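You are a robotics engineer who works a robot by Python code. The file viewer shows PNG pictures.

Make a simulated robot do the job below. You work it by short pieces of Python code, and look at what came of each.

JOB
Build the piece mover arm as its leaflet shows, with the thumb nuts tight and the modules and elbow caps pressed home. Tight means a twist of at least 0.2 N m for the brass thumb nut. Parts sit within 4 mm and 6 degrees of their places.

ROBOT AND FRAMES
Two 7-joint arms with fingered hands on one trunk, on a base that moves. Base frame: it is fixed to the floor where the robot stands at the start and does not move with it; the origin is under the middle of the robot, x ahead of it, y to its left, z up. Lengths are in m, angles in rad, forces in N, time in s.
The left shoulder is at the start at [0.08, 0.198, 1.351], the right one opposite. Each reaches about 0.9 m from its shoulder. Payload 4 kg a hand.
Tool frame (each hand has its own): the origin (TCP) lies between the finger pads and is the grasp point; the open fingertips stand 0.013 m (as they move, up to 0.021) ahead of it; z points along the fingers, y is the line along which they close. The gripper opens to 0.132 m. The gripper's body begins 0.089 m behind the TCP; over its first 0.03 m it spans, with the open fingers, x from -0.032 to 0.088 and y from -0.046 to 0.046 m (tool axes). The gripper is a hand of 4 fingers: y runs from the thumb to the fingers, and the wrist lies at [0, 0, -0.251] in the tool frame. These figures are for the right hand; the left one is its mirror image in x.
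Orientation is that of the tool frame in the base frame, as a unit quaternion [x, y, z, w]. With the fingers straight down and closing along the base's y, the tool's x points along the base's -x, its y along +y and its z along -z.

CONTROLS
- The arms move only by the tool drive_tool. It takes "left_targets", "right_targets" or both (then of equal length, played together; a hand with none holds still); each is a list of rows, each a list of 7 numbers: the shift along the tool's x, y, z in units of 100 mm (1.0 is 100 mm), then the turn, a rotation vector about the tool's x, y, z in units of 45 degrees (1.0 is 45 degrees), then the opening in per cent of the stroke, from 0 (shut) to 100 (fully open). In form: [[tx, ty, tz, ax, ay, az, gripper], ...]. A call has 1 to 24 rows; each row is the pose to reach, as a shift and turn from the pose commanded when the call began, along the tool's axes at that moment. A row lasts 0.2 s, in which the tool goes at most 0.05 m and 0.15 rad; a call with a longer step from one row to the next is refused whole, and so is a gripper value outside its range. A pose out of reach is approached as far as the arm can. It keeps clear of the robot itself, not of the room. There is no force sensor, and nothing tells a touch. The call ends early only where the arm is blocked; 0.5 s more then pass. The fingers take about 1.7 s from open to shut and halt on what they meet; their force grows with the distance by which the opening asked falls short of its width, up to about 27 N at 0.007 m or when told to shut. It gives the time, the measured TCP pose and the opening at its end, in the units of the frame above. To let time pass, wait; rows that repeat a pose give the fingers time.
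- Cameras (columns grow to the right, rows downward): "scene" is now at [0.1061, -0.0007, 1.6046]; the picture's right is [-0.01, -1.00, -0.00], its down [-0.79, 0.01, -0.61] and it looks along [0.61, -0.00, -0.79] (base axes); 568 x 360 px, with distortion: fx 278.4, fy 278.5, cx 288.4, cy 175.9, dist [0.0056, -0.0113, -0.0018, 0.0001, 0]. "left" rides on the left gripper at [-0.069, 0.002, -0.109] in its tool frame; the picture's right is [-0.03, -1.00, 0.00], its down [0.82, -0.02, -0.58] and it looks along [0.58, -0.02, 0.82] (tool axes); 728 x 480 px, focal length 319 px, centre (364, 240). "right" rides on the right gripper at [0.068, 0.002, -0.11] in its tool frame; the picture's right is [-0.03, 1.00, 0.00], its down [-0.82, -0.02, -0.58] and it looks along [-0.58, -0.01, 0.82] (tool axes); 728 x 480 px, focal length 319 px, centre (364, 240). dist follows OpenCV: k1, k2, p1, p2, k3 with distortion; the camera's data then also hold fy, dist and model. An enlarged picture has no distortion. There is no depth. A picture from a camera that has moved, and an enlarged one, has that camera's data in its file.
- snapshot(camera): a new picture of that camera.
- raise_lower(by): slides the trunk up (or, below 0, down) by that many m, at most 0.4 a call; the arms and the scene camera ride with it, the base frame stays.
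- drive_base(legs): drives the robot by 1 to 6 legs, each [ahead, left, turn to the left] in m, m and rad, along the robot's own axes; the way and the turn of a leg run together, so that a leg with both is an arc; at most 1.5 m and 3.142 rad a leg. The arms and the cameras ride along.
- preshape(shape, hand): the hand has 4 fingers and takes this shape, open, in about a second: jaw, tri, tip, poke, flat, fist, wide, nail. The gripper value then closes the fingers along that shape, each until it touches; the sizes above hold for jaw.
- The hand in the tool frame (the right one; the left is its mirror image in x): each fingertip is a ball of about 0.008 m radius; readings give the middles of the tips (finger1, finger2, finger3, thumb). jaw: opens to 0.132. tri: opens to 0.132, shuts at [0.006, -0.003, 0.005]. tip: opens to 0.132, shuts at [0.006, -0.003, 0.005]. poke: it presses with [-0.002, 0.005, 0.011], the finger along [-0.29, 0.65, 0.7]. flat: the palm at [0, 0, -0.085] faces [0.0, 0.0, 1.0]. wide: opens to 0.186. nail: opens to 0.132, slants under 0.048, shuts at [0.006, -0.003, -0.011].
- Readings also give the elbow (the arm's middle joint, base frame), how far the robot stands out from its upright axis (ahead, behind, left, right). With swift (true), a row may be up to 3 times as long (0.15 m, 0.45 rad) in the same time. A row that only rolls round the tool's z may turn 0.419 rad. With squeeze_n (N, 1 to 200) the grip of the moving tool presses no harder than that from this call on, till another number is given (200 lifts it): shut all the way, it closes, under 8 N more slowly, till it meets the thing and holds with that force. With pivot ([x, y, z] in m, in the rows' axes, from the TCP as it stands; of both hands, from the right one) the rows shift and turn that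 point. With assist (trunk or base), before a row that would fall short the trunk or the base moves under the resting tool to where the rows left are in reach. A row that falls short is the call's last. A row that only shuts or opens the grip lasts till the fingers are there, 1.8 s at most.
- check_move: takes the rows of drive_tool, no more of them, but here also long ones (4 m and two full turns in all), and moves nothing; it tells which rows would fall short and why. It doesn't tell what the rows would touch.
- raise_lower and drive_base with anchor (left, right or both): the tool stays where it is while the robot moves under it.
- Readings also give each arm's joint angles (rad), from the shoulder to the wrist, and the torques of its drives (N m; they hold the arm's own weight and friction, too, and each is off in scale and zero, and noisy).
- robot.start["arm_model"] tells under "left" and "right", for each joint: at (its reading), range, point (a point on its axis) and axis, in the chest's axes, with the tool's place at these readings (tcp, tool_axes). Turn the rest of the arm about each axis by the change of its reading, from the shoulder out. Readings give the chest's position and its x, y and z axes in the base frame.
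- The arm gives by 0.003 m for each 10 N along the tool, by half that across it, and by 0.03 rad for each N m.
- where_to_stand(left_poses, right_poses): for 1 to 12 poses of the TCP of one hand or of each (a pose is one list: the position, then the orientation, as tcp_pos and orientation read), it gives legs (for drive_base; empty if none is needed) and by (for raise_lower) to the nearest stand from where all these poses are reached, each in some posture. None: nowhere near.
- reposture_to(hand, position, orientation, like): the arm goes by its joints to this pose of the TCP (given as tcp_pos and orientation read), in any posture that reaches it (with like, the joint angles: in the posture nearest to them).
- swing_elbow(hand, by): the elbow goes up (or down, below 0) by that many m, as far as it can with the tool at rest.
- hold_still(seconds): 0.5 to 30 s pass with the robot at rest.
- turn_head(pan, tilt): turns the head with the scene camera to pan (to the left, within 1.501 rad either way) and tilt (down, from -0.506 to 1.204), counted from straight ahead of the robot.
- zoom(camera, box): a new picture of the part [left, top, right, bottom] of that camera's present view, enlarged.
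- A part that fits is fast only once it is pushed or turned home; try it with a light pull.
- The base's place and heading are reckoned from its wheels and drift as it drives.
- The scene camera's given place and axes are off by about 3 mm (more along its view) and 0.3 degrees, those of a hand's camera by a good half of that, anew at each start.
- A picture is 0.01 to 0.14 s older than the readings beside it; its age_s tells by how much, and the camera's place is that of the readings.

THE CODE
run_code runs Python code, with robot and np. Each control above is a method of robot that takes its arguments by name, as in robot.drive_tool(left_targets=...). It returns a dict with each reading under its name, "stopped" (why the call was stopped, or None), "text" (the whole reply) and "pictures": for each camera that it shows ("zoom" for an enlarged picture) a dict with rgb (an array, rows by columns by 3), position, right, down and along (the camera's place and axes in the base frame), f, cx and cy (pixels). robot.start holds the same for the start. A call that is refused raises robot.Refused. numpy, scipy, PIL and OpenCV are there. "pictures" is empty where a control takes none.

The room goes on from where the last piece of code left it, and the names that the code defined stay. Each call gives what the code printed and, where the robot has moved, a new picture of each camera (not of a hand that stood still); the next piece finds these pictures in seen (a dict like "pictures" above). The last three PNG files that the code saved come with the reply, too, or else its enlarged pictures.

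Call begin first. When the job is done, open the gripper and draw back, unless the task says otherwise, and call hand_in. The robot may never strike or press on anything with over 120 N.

Request:
begin()

```text
The code runs in /workdir/runs/start0.
time: 0.0
left_tcp_pos: [0.3703, 0.1176, 0.9845]
left_orientation: [0.0, 1.0, 0.0, 0.0]
left_grip_width: 0.1319
left_shape: jaw
left_fingertips: [[-0.0182, 0.0732, 0.0054], [0.0182, 0.0744, 0.0046], [0.0178, -0.0736, 0.0046], [-0.0181, -0.0741, 0.005]]
left_joint angles: [-0.271, -0.901, 1.628, 1.264, 2.046, 2.639, -2.396]
left_joint torques: [-0.53, 5.74, 15.6, 5.68, -0.03, 0.07, -0.03]
left_elbow: [0.0835, 0.1958, 1.1466]
right_tcp_pos: [0.3516, -0.165, 1.0056]
right_orientation: [0.0, 1.0, 0.0, 0.0]
right_grip_width: 0.132
right_shape: jaw
right_fingertips: [[0.0181, 0.0742, 0.0054], [-0.018, 0.0741, 0.0048], [-0.0181, -0.0737, 0.0049], [0.0175, -0.0737, 0.005]]
right_joint angles: [-0.12, -1.0, 1.63, 1.429, 1.847, 2.861, 0.396]
right_joint torques: [-0.5, 3.0, 11.22, 5.98, 0.1, 0.0, 0.06]
right_elbow: [0.0643, -0.2018, 1.1445]
trunk travel left (down, up): [-0.76, 0.08]
robot x, y, heading: [-0.0016, -0.001, -0.003]
stands out: [0.465, 0.275, 0.3, 0.275]
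chest position: [0.0018, -0.001, 1.3508]
chest axes: [[1.0, 0.0, -0.0008], [0.0, 1.0, 0.0001], [0.0008, -0.0001, 1.0]]
head pan, tilt: [-0.007, 0.915]
at 0 s; pictures: scene, right, left
```

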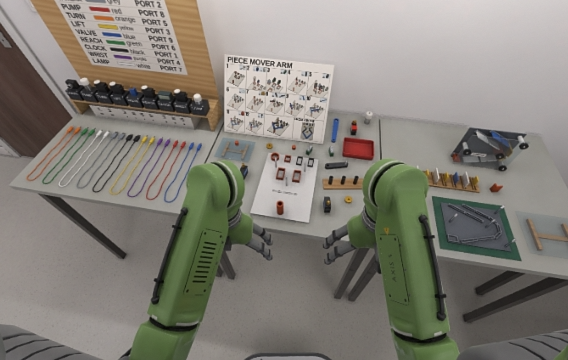

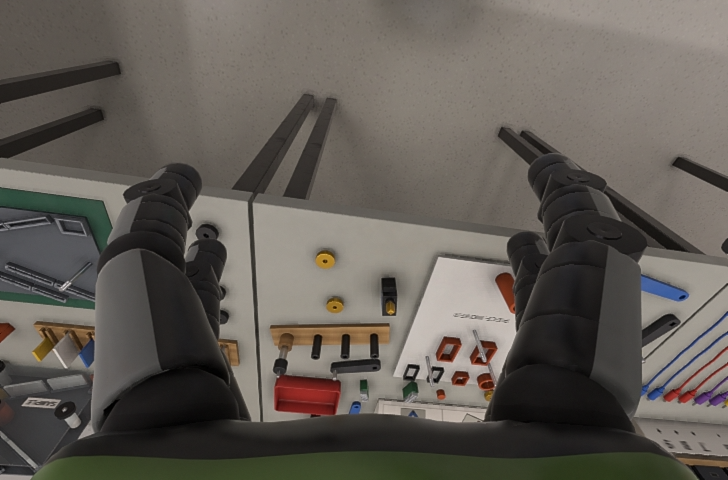

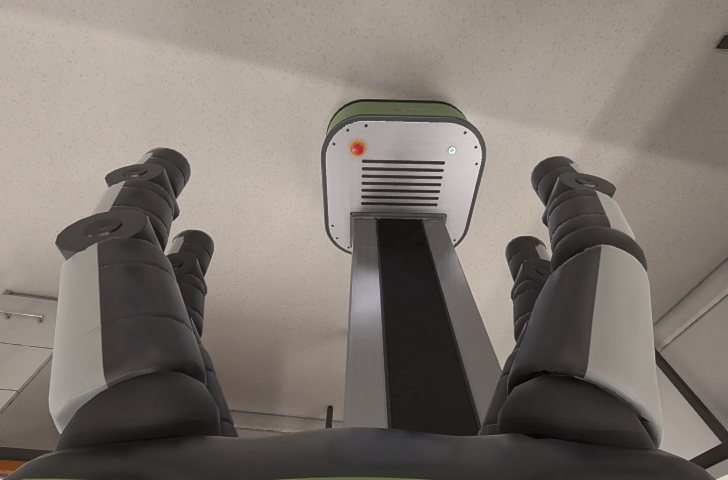

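```python
r=robot.zoom(camera="scene", box=[215,50,345,145])
from PIL import Image
def sv(r,name,key="zoom"):
    Image.fromarray(r["pictures"][key]["rgb"]).save(name)
sv(r,"a.png")
print(r["pictures"]["zoom"]["rgb"].shape, r["text"])
r=robot.zoom(camera="scene", box=[205,130,335,230]); sv(r,"b.png")
r=robot.zoom(camera="scene", box=[300,105,430,230]); sv(r,"c.png")
print(robot.start.keys())
print(robot.start["arm_model"])
```

```text
(357, 568, 3) 3.78 times; it has an f, cx and cy of its own
dict_keys(['stopped', 'text', 'time', 'left_tcp_pos', 'left_orientation', 'left_grip_width', 'left_shape', 'left_fingertips', 'left_joint angles', 'left_joint torques', 'left_elbow', 'right_tcp_pos', 'right_orientation', 'right_grip_width', 'right_shape', 'right_fingertips', 'right_joint angles', 'right_joint torques', 'right_elbow', 'trunk travel left (down, up)', 'robot x, y, heading', 'stands out', 'chest position', 'chest axes', 'head pan, tilt', 'pictures', 'arm_model'])
{'left': {'at': [-0.27053, -0.90059, 1.62822, 1.26275, 2.04553, 2.63894, -2.39634], 'range': [[-1.8675, 1.8675], [-1.15192, 2.16421], [-0.45379, 1.65806], [0.03491, 2.56563], [-2.86234, 2.86234], [-2.86234, 2.86234], [-3.00197, 3.00197]], 'point': [[0.0788, 0.1976, 0.1002], [0.0789, 0.1976, 0.0002], [-0.0479, 0.2328, -0.1042], [0.0858, 0.1958, -0.2056], [0.1858, 0.168, -0.1986], [0.3684, 0.1174, -0.1139], [0.3684, 0.1173, -0.1839]], 'axis': [[-0.0008, 0.0001, 1.0], [-0.2673, -0.9636, -0.0001], [-0.2673, -0.9636, -0.0001], [-0.2673, -0.9636, -0.0001], [-0.8797, 0.244, -0.4082], [-0.6372, 0.5874, 0.499], [-0.0013, 0.0006, 1.0]], 'slides': [False, False, False, False, False, False, False], 'tcp': [0.3687, 0.1172, -0.3653], 'tool_axes': [[-1.0, -0.0003, -0.0013], [-0.0003, 1.0, -0.0006], [0.0013, -0.0006, -1.0]]},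 'right': {'at': [-0.1206, -1.00077, 1.63101, 1.4303, 1.84691, 2.86007, 0.39671], 'range': [[-1.8675, 1.8675], [-1.15192, 2.16421], [-0.45379, 1.65806], [0.03491, 2.56563], [-2.86234, 2.86234], [-2.86234, 2.86234], [-3.00197, 3.00197]], 'point': [[0.0788, -0.1974, 0.1003], [0.0789, -0.1974, 0.0002], [-0.0614, -0.2144, -0.0905], [0.0658, -0.199, -0.2049], [0.1682, -0.1866, -0.1907], [0.3499, -0.1646, -0.0929], [0.35, -0.1646, -0.1629]], 'axis': [[0.0008, -0.0001, -1.0], [0.1203, -0.9927, 0.0002], [0.1203, -0.9927, 0.0002], [0.1203, -0.9927, 0.0002], [0.8757, 0.1062, 0.4711], [0.7992, 0.3346, -0.4993], [0.0011, 0.0, -1.0]], 'slides': [False, False, False, False, False, False, False], 'tcp': [0.3502, -0.1646, -0.3443], 'tool_axes': [[-1.0, 0.0, -0.0011], [0.0, 1.0, 0.0], [0.0011, 0.0, -1.0]]}}
at 0 s; pictures: a.png, b.png, c.png
```

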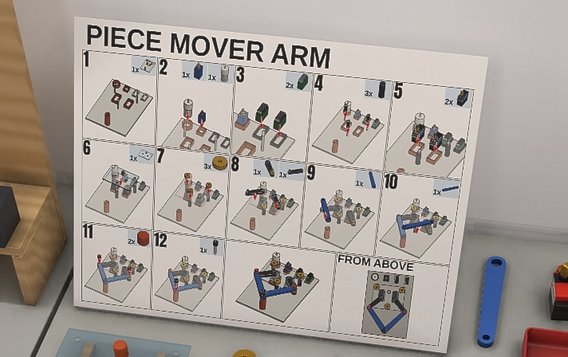

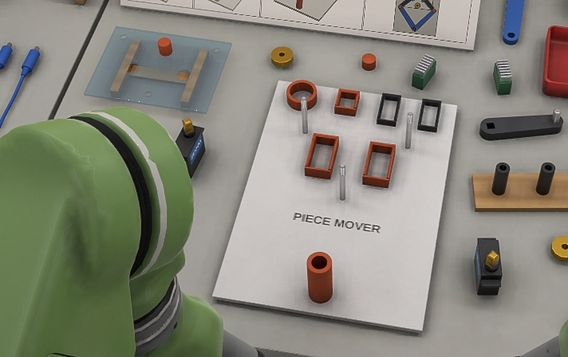

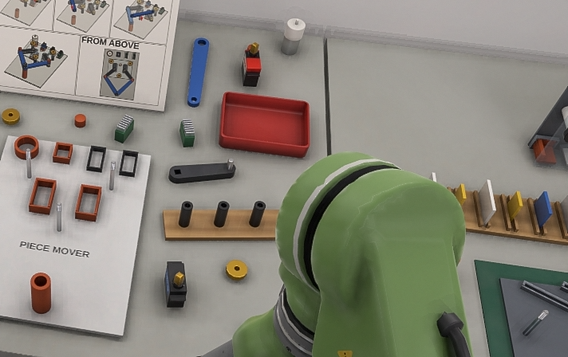

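```python
def up(r,name,k=2,key="zoom"):
    im=Image.fromarray(r["pictures"][key]["rgb"]); im=im.resize((im.width*k,im.height*k),Image.LANCZOS); im.save(name)
r=robot.zoom(camera="scene", box=[220,58,290,102]); up(r,"a.png"); print(r["text"])
r=robot.zoom(camera="scene", box=[265,62,335,106]); up(r,"b.png")
r=robot.zoom(camera="scene", box=[220,96,290,140]); up(r,"c.png")
```

```text
8.13 times; it has an f, cx and cy of its own
at 0 s; pictures: a.png, b.png, c.png
```

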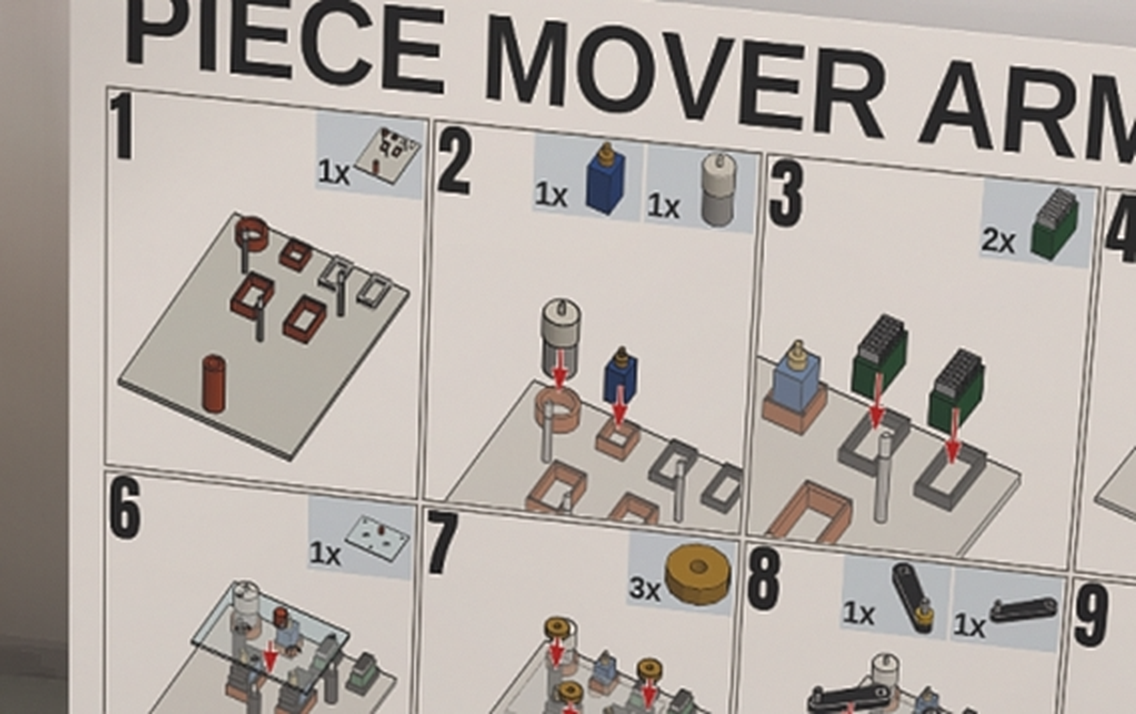

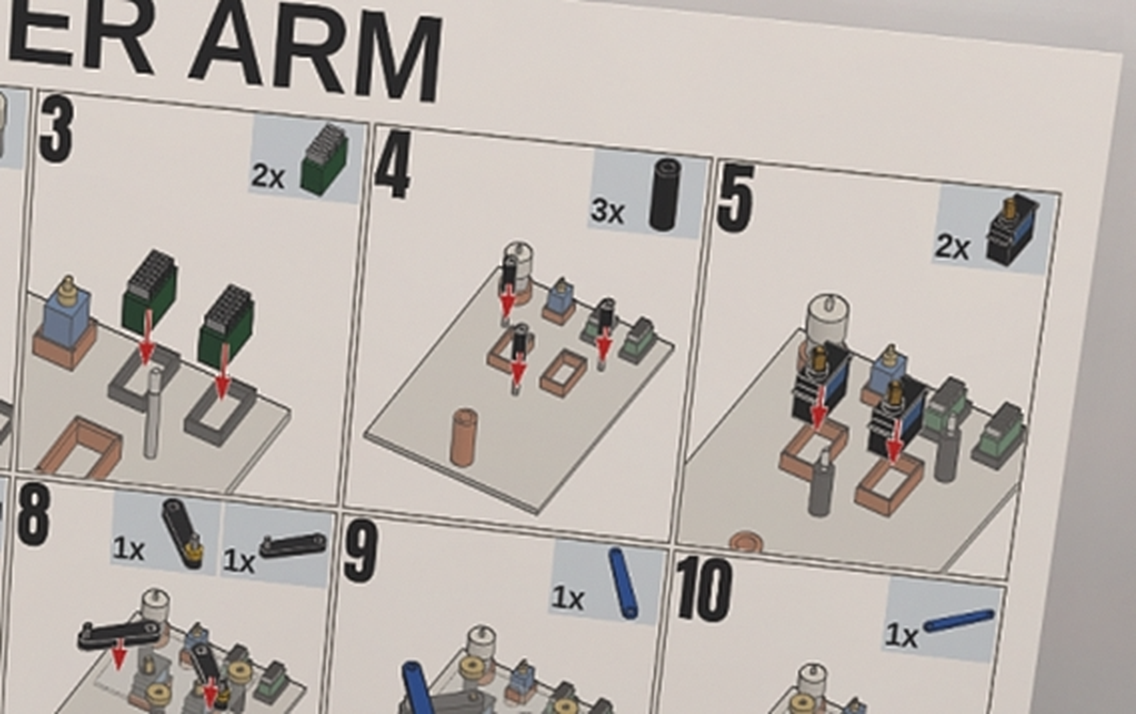

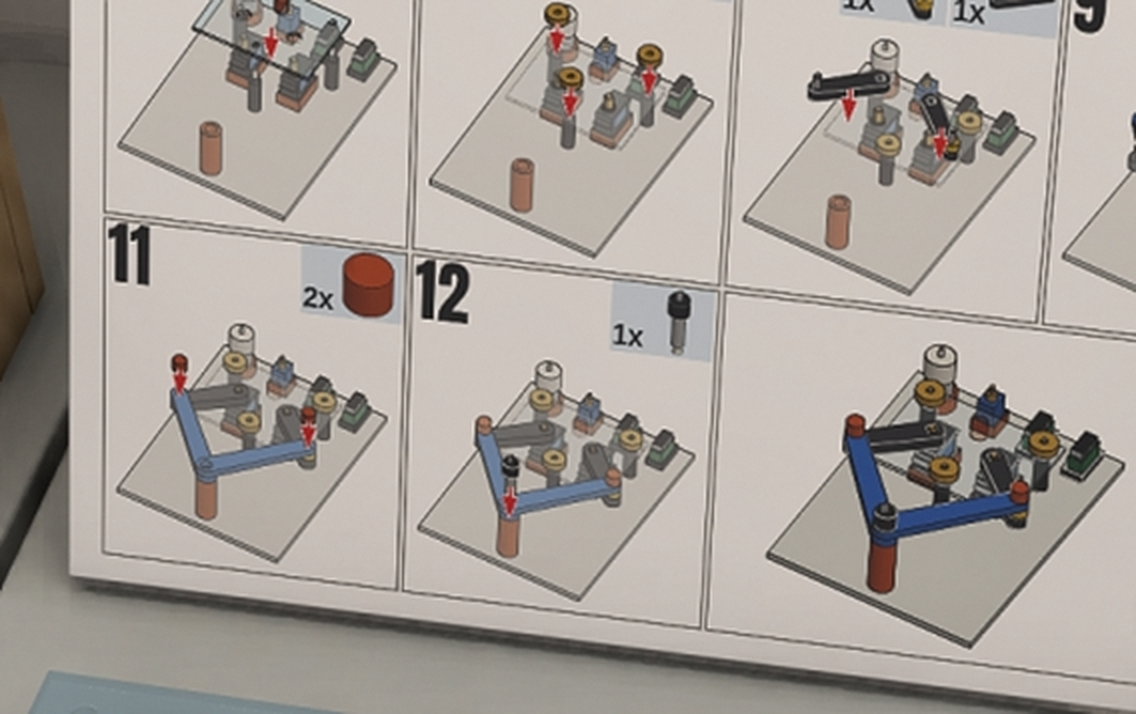

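```python
r=robot.zoom(camera="scene", box=[265,80,335,124]); up(r,"a.png")
r=robot.zoom(camera="scene", box=[265,104,335,148]); up(r,"b.png")
r=robot.zoom(camera="scene", box=[240,80,310,124]); up(r,"c.png")
for k,v in robot.start["pictures"].items(): print(k,{a:b for a,b in v.items() if a!="rgb"})
print({a:b for a,b in r["pictures"]["zoom"].items() if a!="rgb"})
```

```text
scene {'position': array([ 1.0610e-01, -7.0000e-04,  1.6046e+00]), 'right': array([-7.2e-03, -1.0e+00, -1.0e-04]), 'down': array([-0.7924,  0.0058, -0.61  ]), 'along': array([ 0.61  , -0.0043, -0.7924]), 'f': 278.4, 'cx': 288.4, 'cy': 175.9, 'fy': 278.5, 'dist': array([ 0.0056, -0.0113, -0.0018,  0.0001,  0.    ]), 'model': 'radial', 'age_s': 0.113}
right {'position': array([ 0.2827, -0.1613,  1.1155]), 'right': array([2.560e-02, 9.997e-01, 8.000e-04]), 'down': array([ 0.8157, -0.0213,  0.578 ]), 'along': array([ 0.5778, -0.0141, -0.8161]), 'f': 318.8, 'cx': 364.0, 'cy': 240.0, 'age_s': 0.116}
left {'position': array([0.4384, 0.1203, 1.0944]), 'right': array([ 0.0242, -0.9997,  0.0011]), 'down': array([-0.8162, -0.0192,  0.5774]), 'along': array([-0.5772, -0.0148, -0.8164]), 'f': 318.8, 'cx': 364.0, 'cy': 240.0, 'age_s': 0.099}
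{'position': array([ 1.0610e-01, -7.0000e-04,  1.6046e+00]), 'right': array([-7.2e-03, -1.0e+00, -1.0e-04]), 'down': array([-0.7924,  0.0058, -0.61  ]), 'along': array([ 0.61  , -0.0043, -0.7924]), 'f': 2262.7, 'cx': 392.8, 'cy': 777.6, 'age_s': 0.113}
at 0 s; pictures: a.png, b.png, c.png
```

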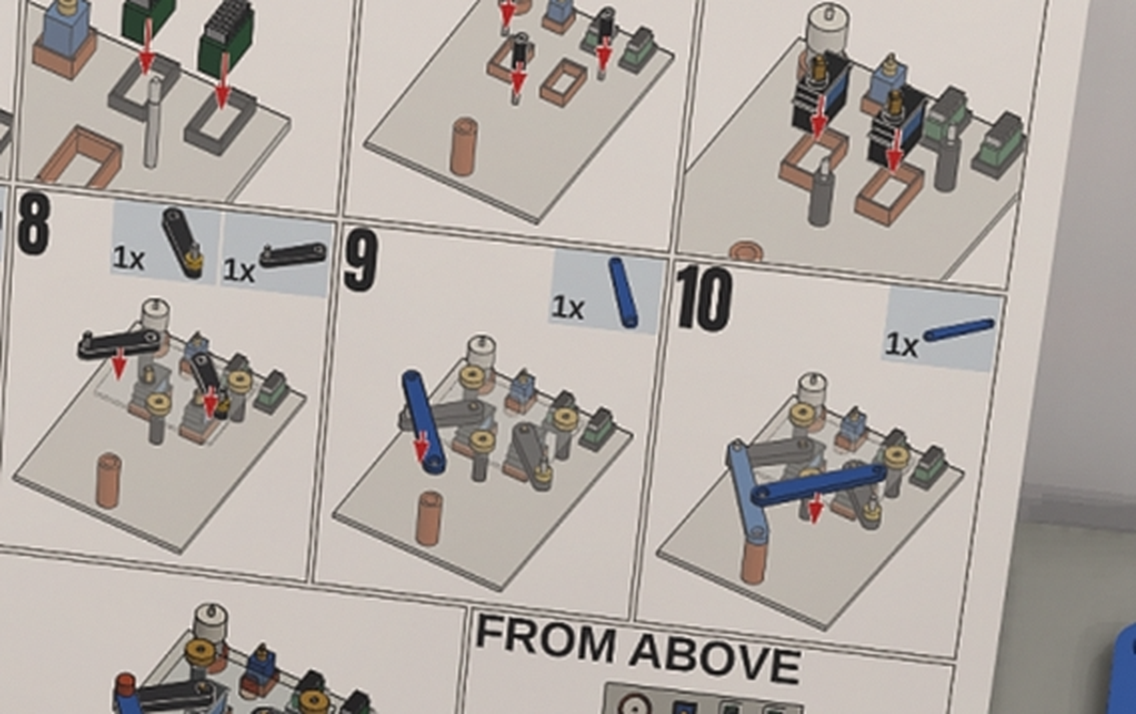

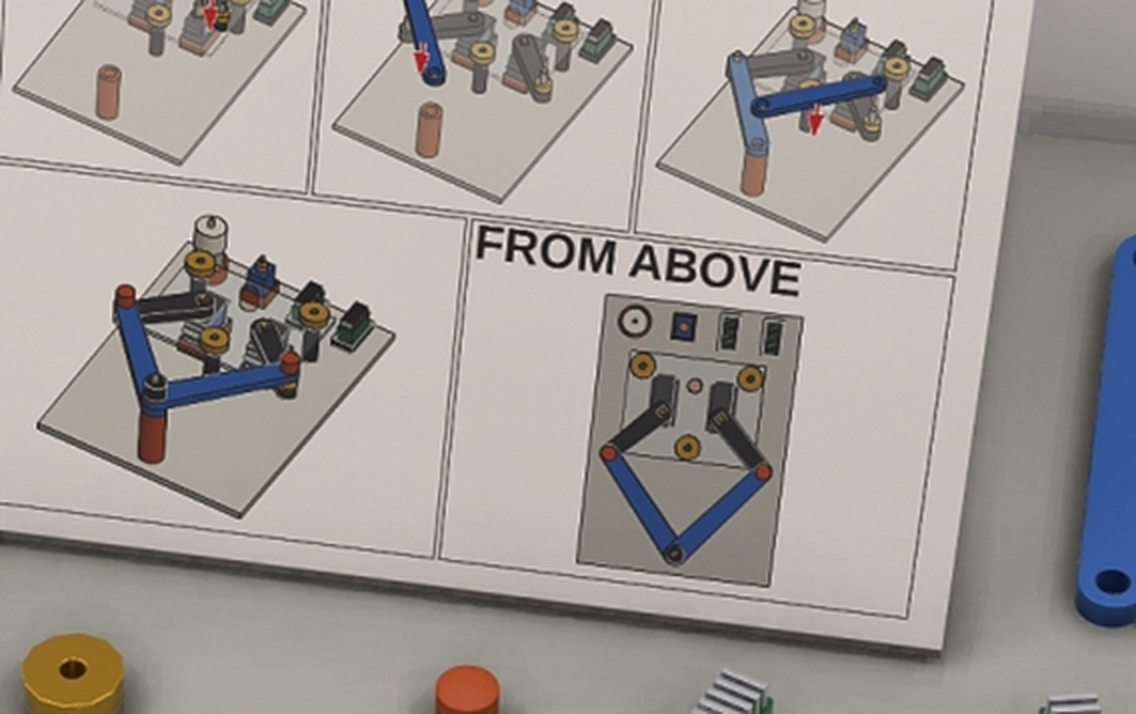

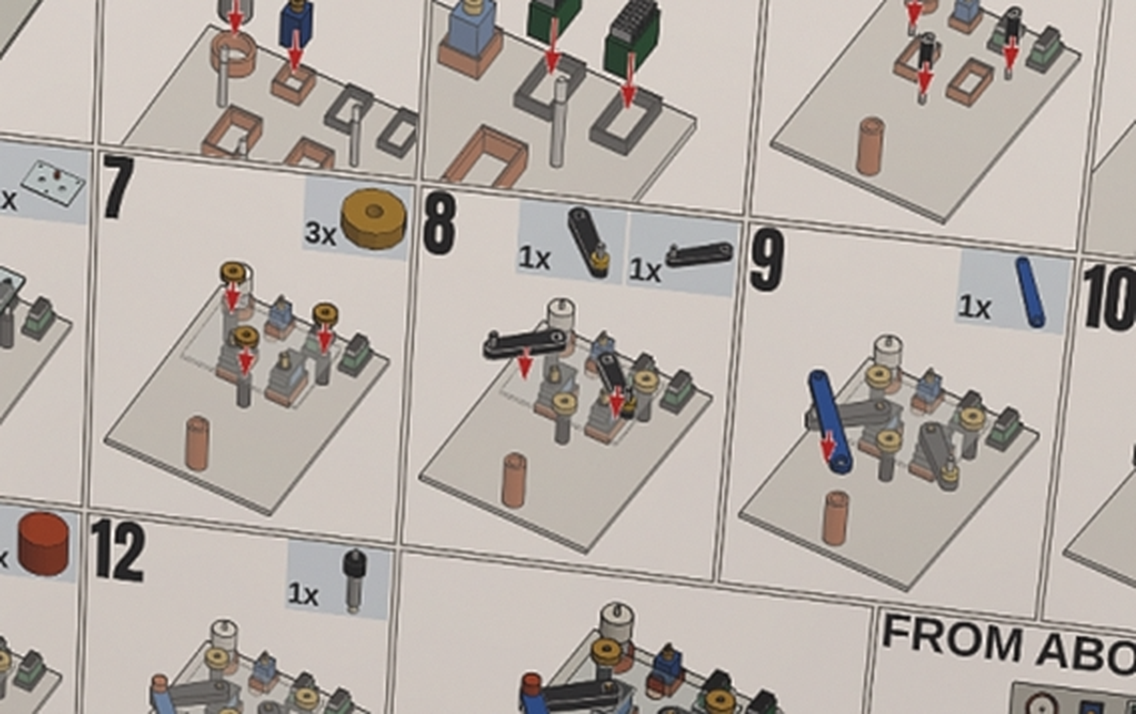

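```python
import cv2, time, json
from scipy.spatial.transform import Rotation as Rot
np.set_printoptions(precision=4,suppress=True,linewidth=160)
def ray(p,u,v):
    if 'dist' in p and p.get('dist') is not None:
        K=np.array([[p['f'],0,p['cx']],[0,p.get('fy',p['f']),p['cy']],[0,0,1]])
        x,y=cv2.undistortPoints(np.array([[[u,v]]],float),K,np.array(p['dist']))[0,0]
    else:
        x=(u-p['cx'])/p['f']; y=(v-p['cy'])/p['f']
    d=np.array(p['along'])+x*np.array(p['right'])+y*np.array(p['down'])
    return np.array(p['position'],float), d/np.linalg.norm(d)
def onz(p,u,v,z):
    o,d=ray(p,u,v); return o+d*(z-o[2])/d[2]
def tri(obs):
    A=np.zeros((3,3));b=np.zeros(3);rs=[]
    for p,u,v in obs:
        o,d=ray(p,u,v); M=np.eye(3)-np.outer(d,d); A+=M; b+=M@o; rs.append((o,M))
    X=np.linalg.solve(A,b)
    return X,[round(float(np.linalg.norm(M@(X-o)))*1000,2) for o,M in rs]
def proj(p,X):
    X=np.asarray(X,float)-np.array(p['position'])
    z=X@np.array(p['along']); x=X@np.array(p['right'])/z; y=X@np.array(p['down'])/z
    if 'dist' in p and p.get('dist') is not None:
        k1,k2,p1,p2,k3=p['dist']; r2=x*x+y*y; s=1+k1*r2+k2*r2**2+k3*r2**3
        x,y=x*s+2*p1*x*y+p2*(r2+2*x*x), y*s+p1*(r2+2*y*y)+2*p2*x*y
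    return np.stack([p['cx']+p['f']*x, p['cy']+p.get('fy',p['f'])*y],-1)
S=robot.start['pictures']
print(tri([(S['scene'],348.5,199),(S['right'],324,259.5)]))
print(tri([(S['scene'],348.5,199),(S['right'],335,304)]))
print(tri([(S['scene'],327.5,201.5),(S['right'],390,308)]))
r=robot.zoom(camera="right", box=[260,230,520,430]); up(r,"a.png")
print(robot.start['text'])
```

```text
(array([ 0.8893, -0.3085,  0.3715]), [14.91, 14.91])
(array([ 0.6349, -0.2141,  0.7824]), [0.84, 0.84])
(array([ 0.6005, -0.1342,  0.8229]), [0.72, 0.72])
time: 0.0
left_tcp_pos: [0.3703, 0.1176, 0.9845]
left_orientation: [0.0, 1.0, 0.0, 0.0]
left_grip_width: 0.1319
left_shape: jaw
left_fingertips: [[-0.0182, 0.0732, 0.0054], [0.0182, 0.0744, 0.0046], [0.0178, -0.0736, 0.0046], [-0.0181, -0.0741, 0.005]]
left_joint angles: [-0.271, -0.901, 1.628, 1.264, 2.046, 2.639, -2.396]
left_joint torques: [-0.53, 5.74, 15.6, 5.68, -0.03, 0.07, -0.03]
left_elbow: [0.0835, 0.1958, 1.1466]
right_tcp_pos: [0.3516, -0.165, 1.0056]
right_orientation: [0.0, 1.0, 0.0, 0.0]
right_grip_width: 0.132
right_shape: jaw
right_fingertips: [[0.0181, 0.0742, 0.0054], [-0.018, 0.0741, 0.0048], [-0.0181, -0.0737, 0.0049], [0.0175, -0.0737, 0.005]]
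right_joint angles: [-0.12, -1.0, 1.63, 1.429, 1.847, 2.861, 0.396]
right_joint torques: [-0.5, 3.0, 11.22, 5.98, 0.1, 0.0, 0.06]
right_elbow: [0.0643, -0.2018, 1.1445]
trunk travel left (down, up): [-0.76, 0.08]
robot x, y, heading: [-0.0016, -0.001, -0.003]
stands out: [0.465, 0.275, 0.3, 0.275]
chest position: [0.0018, -0.001, 1.3508]
chest axes: [[1.0, 0.0, -0.0008], [0.0, 1.0, 0.0001], [0.0008, -0.0001, 1.0]]
head pan, tilt: [-0.007, 0.915]
at 0 s; pictures: a.png
```

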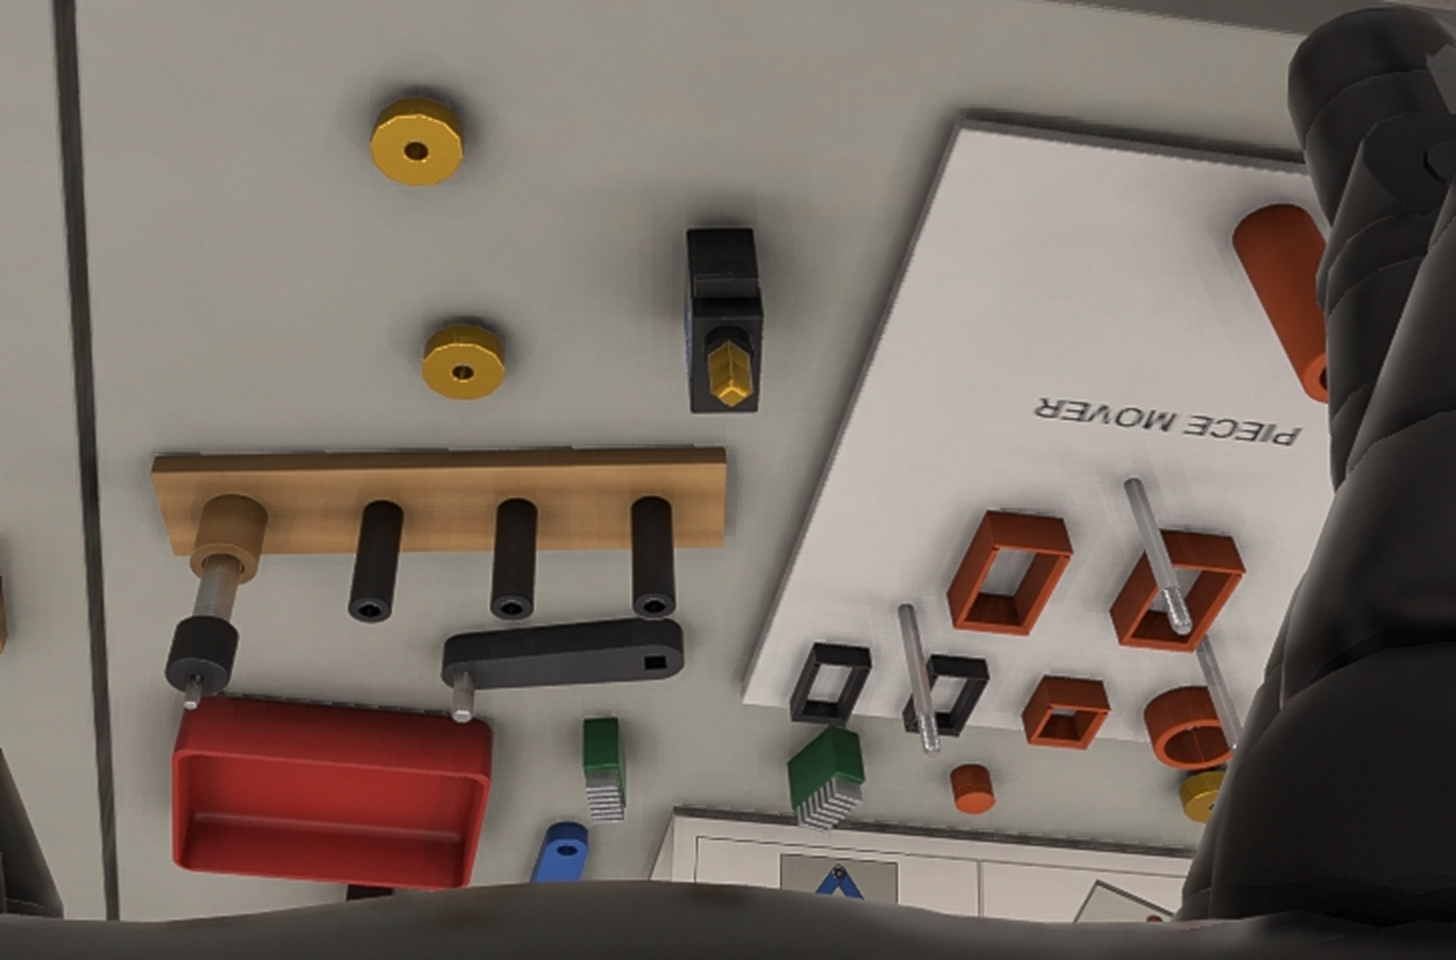

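```python
LAST={'r':robot.start}
CMD={}
GR={'left':100,'right':100}
def meas(h,r=None):
    r=r or LAST['r']; return np.array(r[h+'_tcp_pos'],float), Rot.from_quat(r[h+'_orientation'])
def sync(h=None):
    for k in ([h] if h else ['left','right']): CMD[k]=meas(k)
sync()
def note(r):
    LAST['r']=r
    if r.get('stopped'): print('STOPPED:',r['stopped'])
    return r
def path_rows(h,wps,step=0.04,astep=0.13):
    # wps: list of (pos,Rot,grip); returns absolute poses
    p0,R0=CMD[h]; g0=GR[h]; out=[]
    for p,R,g in wps:
        p=p0 if p is None else np.array(p,float); R=R0 if R is None else R; g=g0 if g is None else g
        rv=(R0.inv()*R).as_rotvec()
        n=max(1,int(np.ceil(max(np.linalg.norm(p-p0)/step,np.linalg.norm(rv)/astep)-1e-9)))
        for i in range(1,n+1):
            t=i/n; out.append((p0+(p-p0)*t,R0*Rot.from_rotvec(rv*t),g))
        p0,R0,g0=p,R,g
    return out
def torows(h,poses):
    p0,R0=CMD[h]
    return [list(map(float,list(R0.inv().apply(p-p0)*10)+list((R0.inv()*R).as_rotvec()/(np.pi/4))+[g])) for p,R,g in poses]
def run(h,poses,**kw):
    r=None
    for i in range(0,len(poses),24):
        ch=poses[i:i+24]
        r=note(robot.drive_tool(**{h+'_targets':torows(h,ch)},**kw))
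        CMD[h]=(ch[-1][0],ch[-1][1]); GR[h]=ch[-1][2]
        p,R=meas(h); e=np.linalg.norm(p-CMD[h][0]); ea=(R.inv()*CMD[h][1]).magnitude()
        if r.get('stopped') or e>0.012 or ea>0.08:
            print('!! off',h,round(e,4),round(ea,3)); print(r['text'][:600]); sync(h); r['bad']=True; break
    return r
def move(h,p=None,R=None,g=None,step=0.04,astep=0.13,**kw):
    return run(h,path_rows(h,[(p,R,g)],step,astep),**kw)
def check(h,wps):
    ps=path_rows(h,wps,0.2,0.6)[:24]
    return robot.check_move(**{h+'_targets':torows(h,ps)})['text']
def down(yaw_deg):
    # fingers straight down; yaw 0 = tool y along base +y
    return Rot.from_euler('z',yaw_deg,degrees=True)*Rot.from_quat([0,1,0,0])
def st(h):
    r=LAST['r']; p,R=meas(h)
    print(h,'t',r['time'],'pos',p,'err mm',(p-CMD[h][0])*1000,'rot err deg',np.degrees((R*CMD[h][1].inv()).as_rotvec()),'w',r[h+'_grip_width'],'q',r[h+'_joint angles'])
print(check('right',[([0.33,-0.42,1.05],down(0),None)]))
print(check('left',[([0.33,0.42,1.05],down(180),None)]))
print(check('left',[([0.37,0.3,1.05],down(-90),None),([0.33,0.42,1.05],down(180),None)]))
print(check('left',[([0.37,0.3,1.05],down(90),None),([0.33,0.42,1.05],down(180),None)]))
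```

```text
right hand would fall short: row 1, 2 (row 1: joint 3, 6 at its end (1 is at the shoulder); short by 0.087 m and 0.0 rad; the last pose is in reach with the trunk moved by 0.05 m; with assist the robot looks for a place from which the rows are in reach)
right fingertips at the last pose, as now bent (base frame): [[0.311, -0.346, 1.045], [0.347, -0.346, 1.045], [0.347, -0.494, 1.045], [0.311, -0.494, 1.045]]
left hand would fall short: row 3, 4, 5, 6 (row 3: the arm would meet the robot's body; short by 0.044 m and 0.436 rad; the last pose is in reach with the trunk moved by 0.05 m; with assist the robot looks for a place from which the rows are in reach)
left fingertips at the last pose, as now bent (base frame): [[0.311, 0.346, 1.045], [0.347, 0.346, 1.045], [0.347, 0.494, 1.045], [0.311, 0.494, 1.045]]
left hand would fall short: row 1, 2, 3, 4, 5, 6 (row 1: joint 3, 7 at its end (1 is at the shoulder); short by 0.017 m and 0.14 rad; the last pose is in reach with the trunk moved by 0.05 m; with assist the robot looks for a place from which the rows are in reach)
left fingertips at the last pose, as now bent (base frame): [[0.311, 0.346, 1.045], [0.347, 0.346, 1.045], [0.347, 0.494, 1.045], [0.311, 0.494, 1.045]]
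left hand would fall short: row 2, 3, 4, 5, 6 (row 2: joint 3, 6 at its end (1 is at the shoulder); short by 0.048 m and 0.384 rad; the last pose is in reach with the trunk moved by 0.05 m; with assist the robot looks for a place from which the rows are in reach)
left fingertips at the last pose, as now bent (base frame): [[0.311, 0.346, 1.045], [0.347, 0.346, 1.045], [0.347, 0.494, 1.045], [0.311, 0.494, 1.045]]
at 0 s; pictures: scene
```

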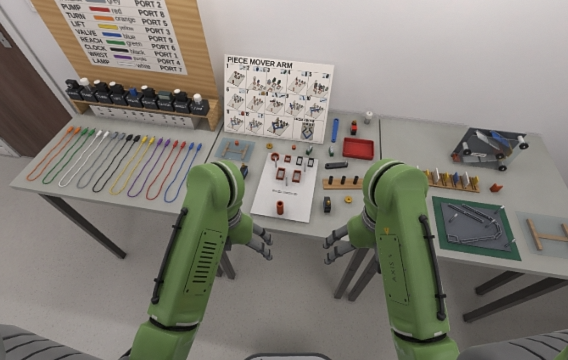

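```python
from scipy.optimize import least_squares
AM=robot.start['arm_model']
def fk(h,q,full=False):
    m=AM[h]; R=np.eye(3); t=np.zeros(3); pts=[]
    for i in range(7):
        a=np.array(m['axis'][i],float); a/=np.linalg.norm(a); p=np.array(m['point'][i])
        pts.append(R@p+t)
        Ri=cv2.Rodrigues(a*(q[i]-m['at'][i]))[0]
        t=R@(p-Ri@p)+t; R=R@Ri
    P=R@np.array(m['tcp'])+t; RR=R@np.array(m['tool_axes']).T
    return (P,RR,pts) if full else (P,RR)
def chest():
    r=LAST['r']; return np.array(r['chest position']), np.array(r['chest axes']).T
def ik(h,p,R,q0,cp=None,cR=None,w=0.003):
    if cp is None: cp,cR=chest()
    if cR is None: cR=np.eye(3)
    pl=cR.T@(np.array(p)-cp); Rl=cR.T@R.as_matrix()
    lo,hi=np.array(AM[h]['range']).T
    q0=np.clip(q0,lo+0.011,hi-0.011)
    def f(q):
        P,RR=fk(h,q); return np.r_[(P-pl),0.2*cv2.Rodrigues(RR@Rl.T)[0].ravel(),w*0.1*(q-q0)]
    s=least_squares(f,q0,bounds=(lo+0.01,hi-0.01),max_nfev=40)
    return s.x,np.linalg.norm(s.fun[:6])
for h in ['left','right']:
    print(fk(h,LAST['r'][h+'_joint angles']))
t0=time.time()
for z in [0.8,0.9,1.0]:
  for x in [0.35,0.45,0.55,0.65,0.75]:
    for y in [0.1,-0.1,-0.35]:
        q,e=ik('right',[x,y,z],down(0),np.array([0,-0.5,1.0,1.2,1.7,2.4,0.4]))
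        print(x,y,z,q.round(2),round(e,4))
print(time.time()-t0)
```

```text
(array([ 0.3686,  0.117 , -0.3652]), array([[-1.    , -0.    ,  0.0017],
       [-0.    ,  1.    , -0.0012],
       [-0.0017, -0.0012, -1.    ]]))
(array([ 0.35  , -0.1646, -0.3449]), array([[-1.    ,  0.0003, -0.0007],
       [ 0.0003,  1.    ,  0.0006],
       [ 0.0007,  0.0006, -1.    ]]))
0.35 0.1 0.8 [-0.84 -0.17  0.75  1.06  2.47  2.02  1.74] 0.0
0.35 -0.1 0.8 [-0.35 -0.57  0.78  1.47  2.44  2.07  1.22] 0.0
0.35 -0.35 0.8 [ 0.51 -0.51  0.81  1.38  2.44  2.07  0.36] 0.0
0.45 0.1 0.8 [-0.68  0.15  0.65  0.75  2.54  1.88  1.65] 0.0
0.45 -0.1 0.8 [-0.26 -0.26  0.81  1.1   2.47  2.02  1.16] 0.0
0.45 -0.35 0.8 [ 0.39 -0.15  0.69  1.12  2.46  2.04  0.5 ] 0.0
0.55 0.1 0.8 [-0.57  0.73  0.13  0.53  2.64  1.66  1.64] 0.0
0.55 -0.1 0.8 [-0.21  0.19  0.58  0.79  2.53  1.9   1.17] 0.0
0.55 -0.35 0.8 [0.31 0.25 0.57 0.7  2.56 1.85 0.67] 0.0
0.65 0.1 0.8 [-0.48  1.11 -0.21  0.33  2.79  1.26  1.7 ] 0.0421
0.65 -0.1 0.8 [-0.17  1.09 -0.21  0.33  2.74  1.42  1.34] 0.0025
0.65 -0.35 0.8 [ 0.26  1.09 -0.21  0.33  2.75  1.39  0.91] 0.0093
0.75 0.1 0.8 [-0.42  1.12 -0.21  0.33  2.85  1.06  1.71] 0.1004
0.75 -0.1 0.8 [-0.15  1.11 -0.21  0.33  2.82  1.19  1.39] 0.0634
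0.75 -0.35 0.8 [ 0.22  1.12 -0.21  0.33  2.82  1.16  1.03] 0.0697
0.35 0.1 0.9 [-0.84 -0.24  0.99  1.14  2.21  2.43  1.48] 0.0
0.35 -0.1 0.9 [-0.35 -0.71  1.1   1.53  2.18  2.48  0.95] 0.0
0.35 -0.35 0.9 [ 0.51 -0.61  1.08  1.46  2.16  2.49  0.08] 0.0
0.45 0.1 0.9 [-0.68  0.1   0.81  0.93  2.29  2.31  1.4 ] 0.0
0.45 -0.1 0.9 [-0.26 -0.3   0.96  1.25  2.17  2.48  0.86] 0.0
0.45 -0.35 0.9 [ 0.39 -0.23  0.95  1.19  2.19  2.45  0.23] 0.0
0.55 0.1 0.9 [-0.57  0.53  0.52  0.63  2.44  2.07  1.44] 0.0
0.55 -0.1 0.9 [-0.21  0.08  0.91  0.8   2.34  2.24  0.98] 0.0
0.55 -0.35 0.9 [0.31 0.19 0.75 0.86 2.32 2.27 0.44] 0.0
0.65 0.1 0.9 [-0.48  1.26 -0.21  0.33  2.68  1.57  1.59] 0.0168
0.65 -0.1 0.9 [-0.17  0.7   0.32  0.61  2.47  2.01  1.08] 0.0
0.65 -0.35 0.9 [0.26 0.79 0.28 0.52 2.51 1.93 0.68] 0.0
0.75 0.1 0.9 [-0.42  1.27 -0.21  0.33  2.77  1.32  1.62] 0.074
0.75 -0.1 0.9 [-0.15  1.27 -0.21  0.33  2.72  1.47  1.29] 0.0378
0.75 -0.35 0.9 [ 0.22  1.27 -0.21  0.33  2.73  1.45  0.93] 0.044
0.35 0.1 1.0 [-0.84 -0.3   1.36  0.99  1.85  2.85  1.12] 0.0
0.35 -0.1 1.0 [-0.35 -0.93  1.62  1.36  1.89  2.81  0.67] 0.0
0.35 -0.35 1.0 [ 0.51 -0.82  1.6   1.27  1.88  2.82 -0.2 ] 0.0
0.45 0.1 1.0 [-0.68  0.13  0.97  0.96  1.86  2.85  0.96] 0.0
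0.45 -0.1 1.0 [-0.26 -0.42  1.46  1.01  1.89  2.81  0.58] 0.0
0.45 -0.35 1.0 [ 0.39 -0.34  1.44  0.93  1.94  2.76 -0.02] 0.0
0.55 0.1 1.0 [-0.57  0.56  0.61  0.76  2.15  2.51  1.14] 0.0
0.55 -0.1 1.0 [-0.21  0.14  1.01  0.89  1.94  2.76  0.57] 0.0
0.55 -0.35 1.0 [0.31 0.18 1.04 0.77 2.05 2.64 0.17] 0.0
0.65 0.1 1.0 [-0.48  1.42 -0.21  0.33  2.56  1.85  1.47] 0.0021
0.65 -0.1 1.0 [-0.17  0.69  0.5   0.69  2.23  2.41  0.83] 0.0
0.65 -0.35 1.0 [0.26 0.75 0.48 0.6  2.29 2.32 0.46] 0.0
0.75 0.1 1.0 [-0.42  1.42 -0.21  0.33  2.68  1.56  1.53] 0.0588
0.75 -0.1 1.0 [-0.15  1.42 -0.21  0.33  2.61  1.74  1.18] 0.0231
0.75 -0.35 1.0 [ 0.22  1.42 -0.21  0.33  2.62  1.71  0.83] 0.0293
3.172072410583496
at 0 s; pictures: none, as the robot has not moved
```

```python
for uv in [(231,279),(338,297),(351,300),(122,258),(467,322)]: print(uv,onz(S['scene'],*uv,0))
for uv in [(10,186),(250,218),(320,236),(567,279)]: print(uv,onz(S['scene'],*uv,0.77))
print(check('right',[([0.30,-0.50,0.98],down(-40),None)]))
print(check('left',[([0.30,0.50,0.96],down(40),None),([0.30,0.50,0.96],down(130),None),([0.30,0.50,0.96],down(220),None)]))
```

```text
(231, 279) [0.6065 0.321  0.    ]
(338, 297) [ 0.5058 -0.2738  0.    ]
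(351, 300) [ 0.4898 -0.3424  0.    ]
(122, 258) [0.7327 0.9819 0.    ]
(467, 322) [ 0.3758 -0.9293  0.    ]
(10, 186) [0.7066 1.0249 0.77  ]
(250, 218) [0.5694 0.1262 0.77  ]
(320, 236) [ 0.5017 -0.106   0.77  ]
(567, 279) [ 0.355  -0.8278  0.77  ]
right hand would fall short: row 1, 2 (row 1: the arm would meet the robot's body; short by 0.11 m and 0.227 rad; another posture of the arm reaches the last pose; with assist the robot looks for a place from which the rows are in reach)
right fingertips at the last pose, as now bent (base frame): [[0.333, -0.431, 0.975], [0.361, -0.455, 0.975], [0.266, -0.568, 0.975], [0.238, -0.545, 0.975]]
left hand would fall short: row 1, 2, 3, 4, 5, 6, 7, 8 (row 1: the arm would meet the robot's body; short by 0.086 m and 0.157 rad; another posture of the arm reaches the last pose; with assist the robot looks for a place from which the rows are in reach)
left fingertips at the last pose, as now bent (base frame): [[0.333, 0.431, 0.955], [0.36, 0.454, 0.955], [0.265, 0.568, 0.955], [0.238, 0.545, 0.955]]
at 0 s; pictures: scene
```

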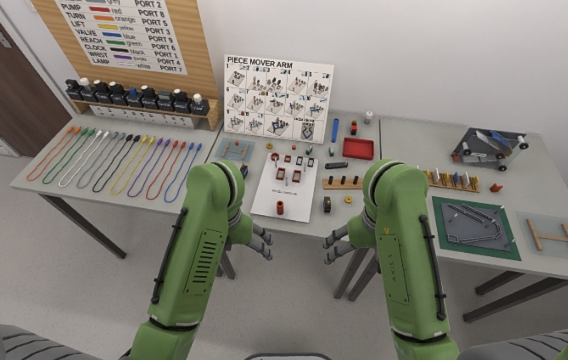

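```python
print(check('right',[([0.47,-0.25,0.98],down(0),None),([0.40,-0.55,0.98],down(-40),None)]))
print(check('left',[([0.49,0.25,0.98],down(0),None),([0.40,0.55,0.98],down(40),None),([0.40,0.55,0.98],down(130),None),([0.40,0.55,0.98],down(220),None)]))
```

```text
every row is in reach
right fingertips at the last pose, as now bent (base frame): [[0.433, -0.481, 0.975], [0.461, -0.505, 0.975], [0.366, -0.618, 0.975], [0.338, -0.595, 0.975]]
left hand would fall short: row 8, 9 (row 8: joint 3, 4, 7 at its end (1 is at the shoulder); short by 0.002 m and 3.054 rad; another posture of the arm reaches the last pose; with assist the robot looks for a place from which the rows are in reach)
left fingertips at the last pose, as now bent (base frame): [[0.433, 0.481, 0.975], [0.46, 0.504, 0.975], [0.365, 0.618, 0.975], [0.338, 0.595, 0.975]]
at 0 s; pictures: scene
```

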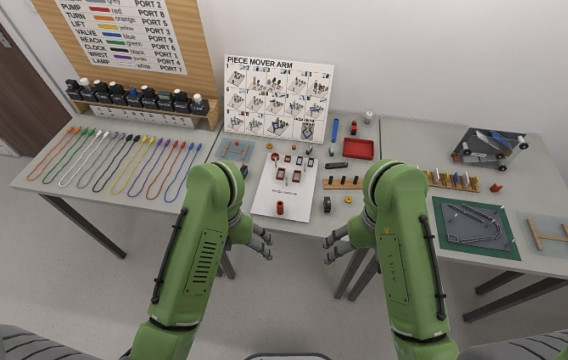

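```python
run('right',path_rows('right',[([0.47,-0.25,0.99],down(0),None),([0.40,-0.55,0.99],down(-40),None)])); st('right')
run('left',path_rows('left',[([0.49,0.25,0.99],down(20),None),([0.40,0.55,0.99],down(100),None)])); st('left')
move('left',None,down(220),astep=0.3); st('left')
```

```text
right t 3.0 pos [ 0.3998 -0.5526  0.9893] err mm [-0.2 -2.6 -0.7] rot err deg [ 0.1077 -0.0392 -0.1327] w 0.132 q [0.838, 0.061, 1.138, 0.757, 2.11, 2.562, 0.403]
left t 6.7 pos [0.3999 0.5504 0.9904] err mm [-0.1  0.4  0.4] rot err deg [-0.0141  0.1615  0.0659] w 0.1319 q [0.838, 0.058, 1.126, 0.778, 2.098, 2.574, -1.707]
left t 8.6 pos [0.3996 0.5505 0.9901] err mm [-0.4  0.5  0.1] rot err deg [0.0685 0.1469 0.1327] w 0.1319 q [0.834, 0.103, 0.951, 0.937, 2.037, 2.646, 0.332]
at 9 s; pictures: scene, right, left
```

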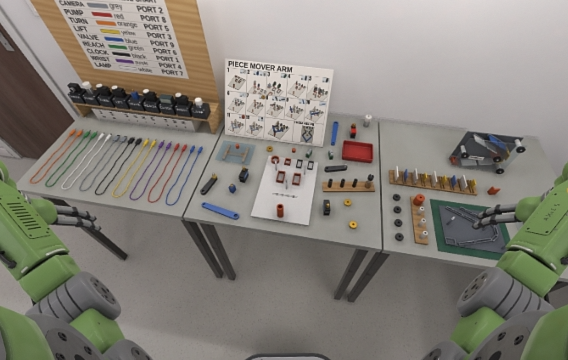

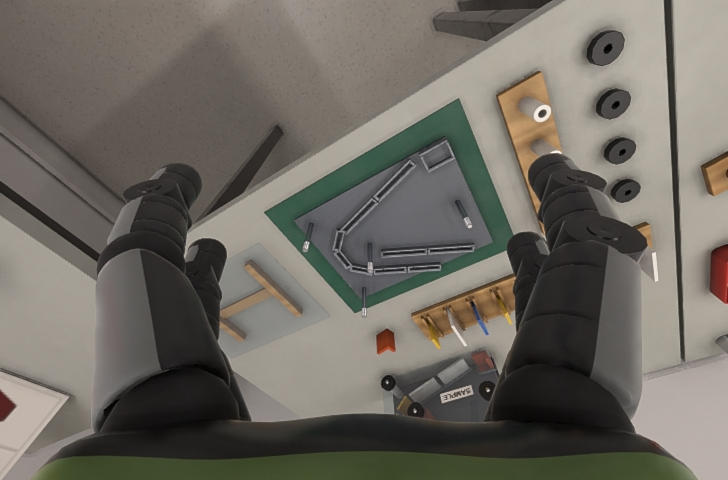

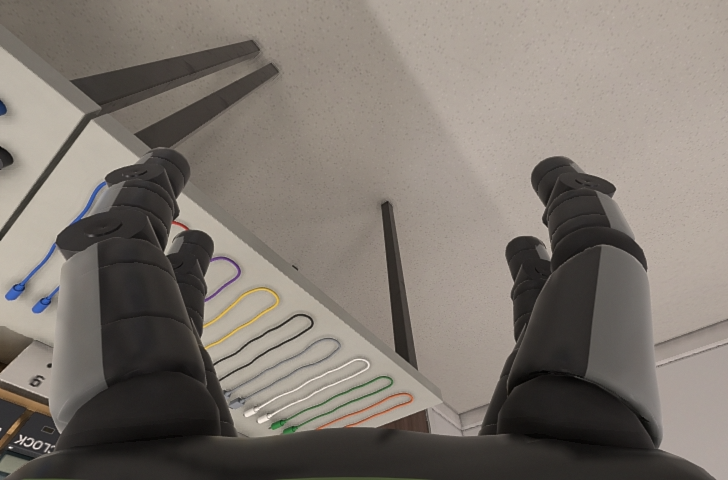

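```python
r=robot.zoom(camera="scene", box=[180,110,390,255]); up(r,"a.png")
r=robot.zoom(camera="scene", box=[190,135,290,230]); up(r,"b.png")
r=robot.zoom(camera="scene", box=[295,110,390,185]); up(r,"c.png")
print(LAST['r']['text'])
```

```text
time: 8.6
left_tcp_pos: [0.3996, 0.5505, 0.9901]
left_orientation: [0.939, 0.343, -0.001, -0.001]
left_grip_width: 0.1319
left_shape: jaw
left_fingertips: [[-0.0182, 0.0732, 0.0054], [0.0182, 0.0744, 0.0046], [0.0178, -0.0736, 0.0046], [-0.0181, -0.0741, 0.005]]
left_joint angles: [0.834, 0.103, 0.951, 0.937, 2.037, 2.646, 0.332]
left_joint torques: [-0.29, 17.39, 16.57, 5.52, -0.12, 0.14, -0.02]
left_elbow: [0.2013, 0.3326, 1.1494]
right_tcp_pos: [0.4019, -0.5496, 0.9897]
right_orientation: [0.342, 0.94, 0.0, 0.0]
right_grip_width: 0.132
right_shape: jaw
right_fingertips: [[0.0181, 0.0742, 0.0054], [-0.018, 0.0741, 0.0048], [-0.0181, -0.0737, 0.0049], [0.0175, -0.0737, 0.005]]
right_joint angles: [0.836, 0.065, 1.079, 0.803, 2.131, 2.534, 0.422]
right_joint torques: [-0.89, 13.03, 13.26, 5.59, -0.06, 0.18, 0.03]
right_elbow: [0.1999, -0.3299, 1.1626]
left joints allow a turn about the tool's z of: [3.665, -2.793]
trunk travel left (down, up): [-0.765, 0.075]
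robot x, y, heading: [-0.0016, -0.001, -0.003]
stands out: [0.474, 0.275, 0.63, 0.631]
chest position: [0.0019, 0.0003, 1.368]
chest axes: [[1.0, 0.0, -0.0018], [0.0, 1.0, 0.0], [0.0018, 0.0, 1.0]]
head pan, tilt: [-0.007, 0.915]
at 9 s; pictures: a.png, b.png, c.png
```

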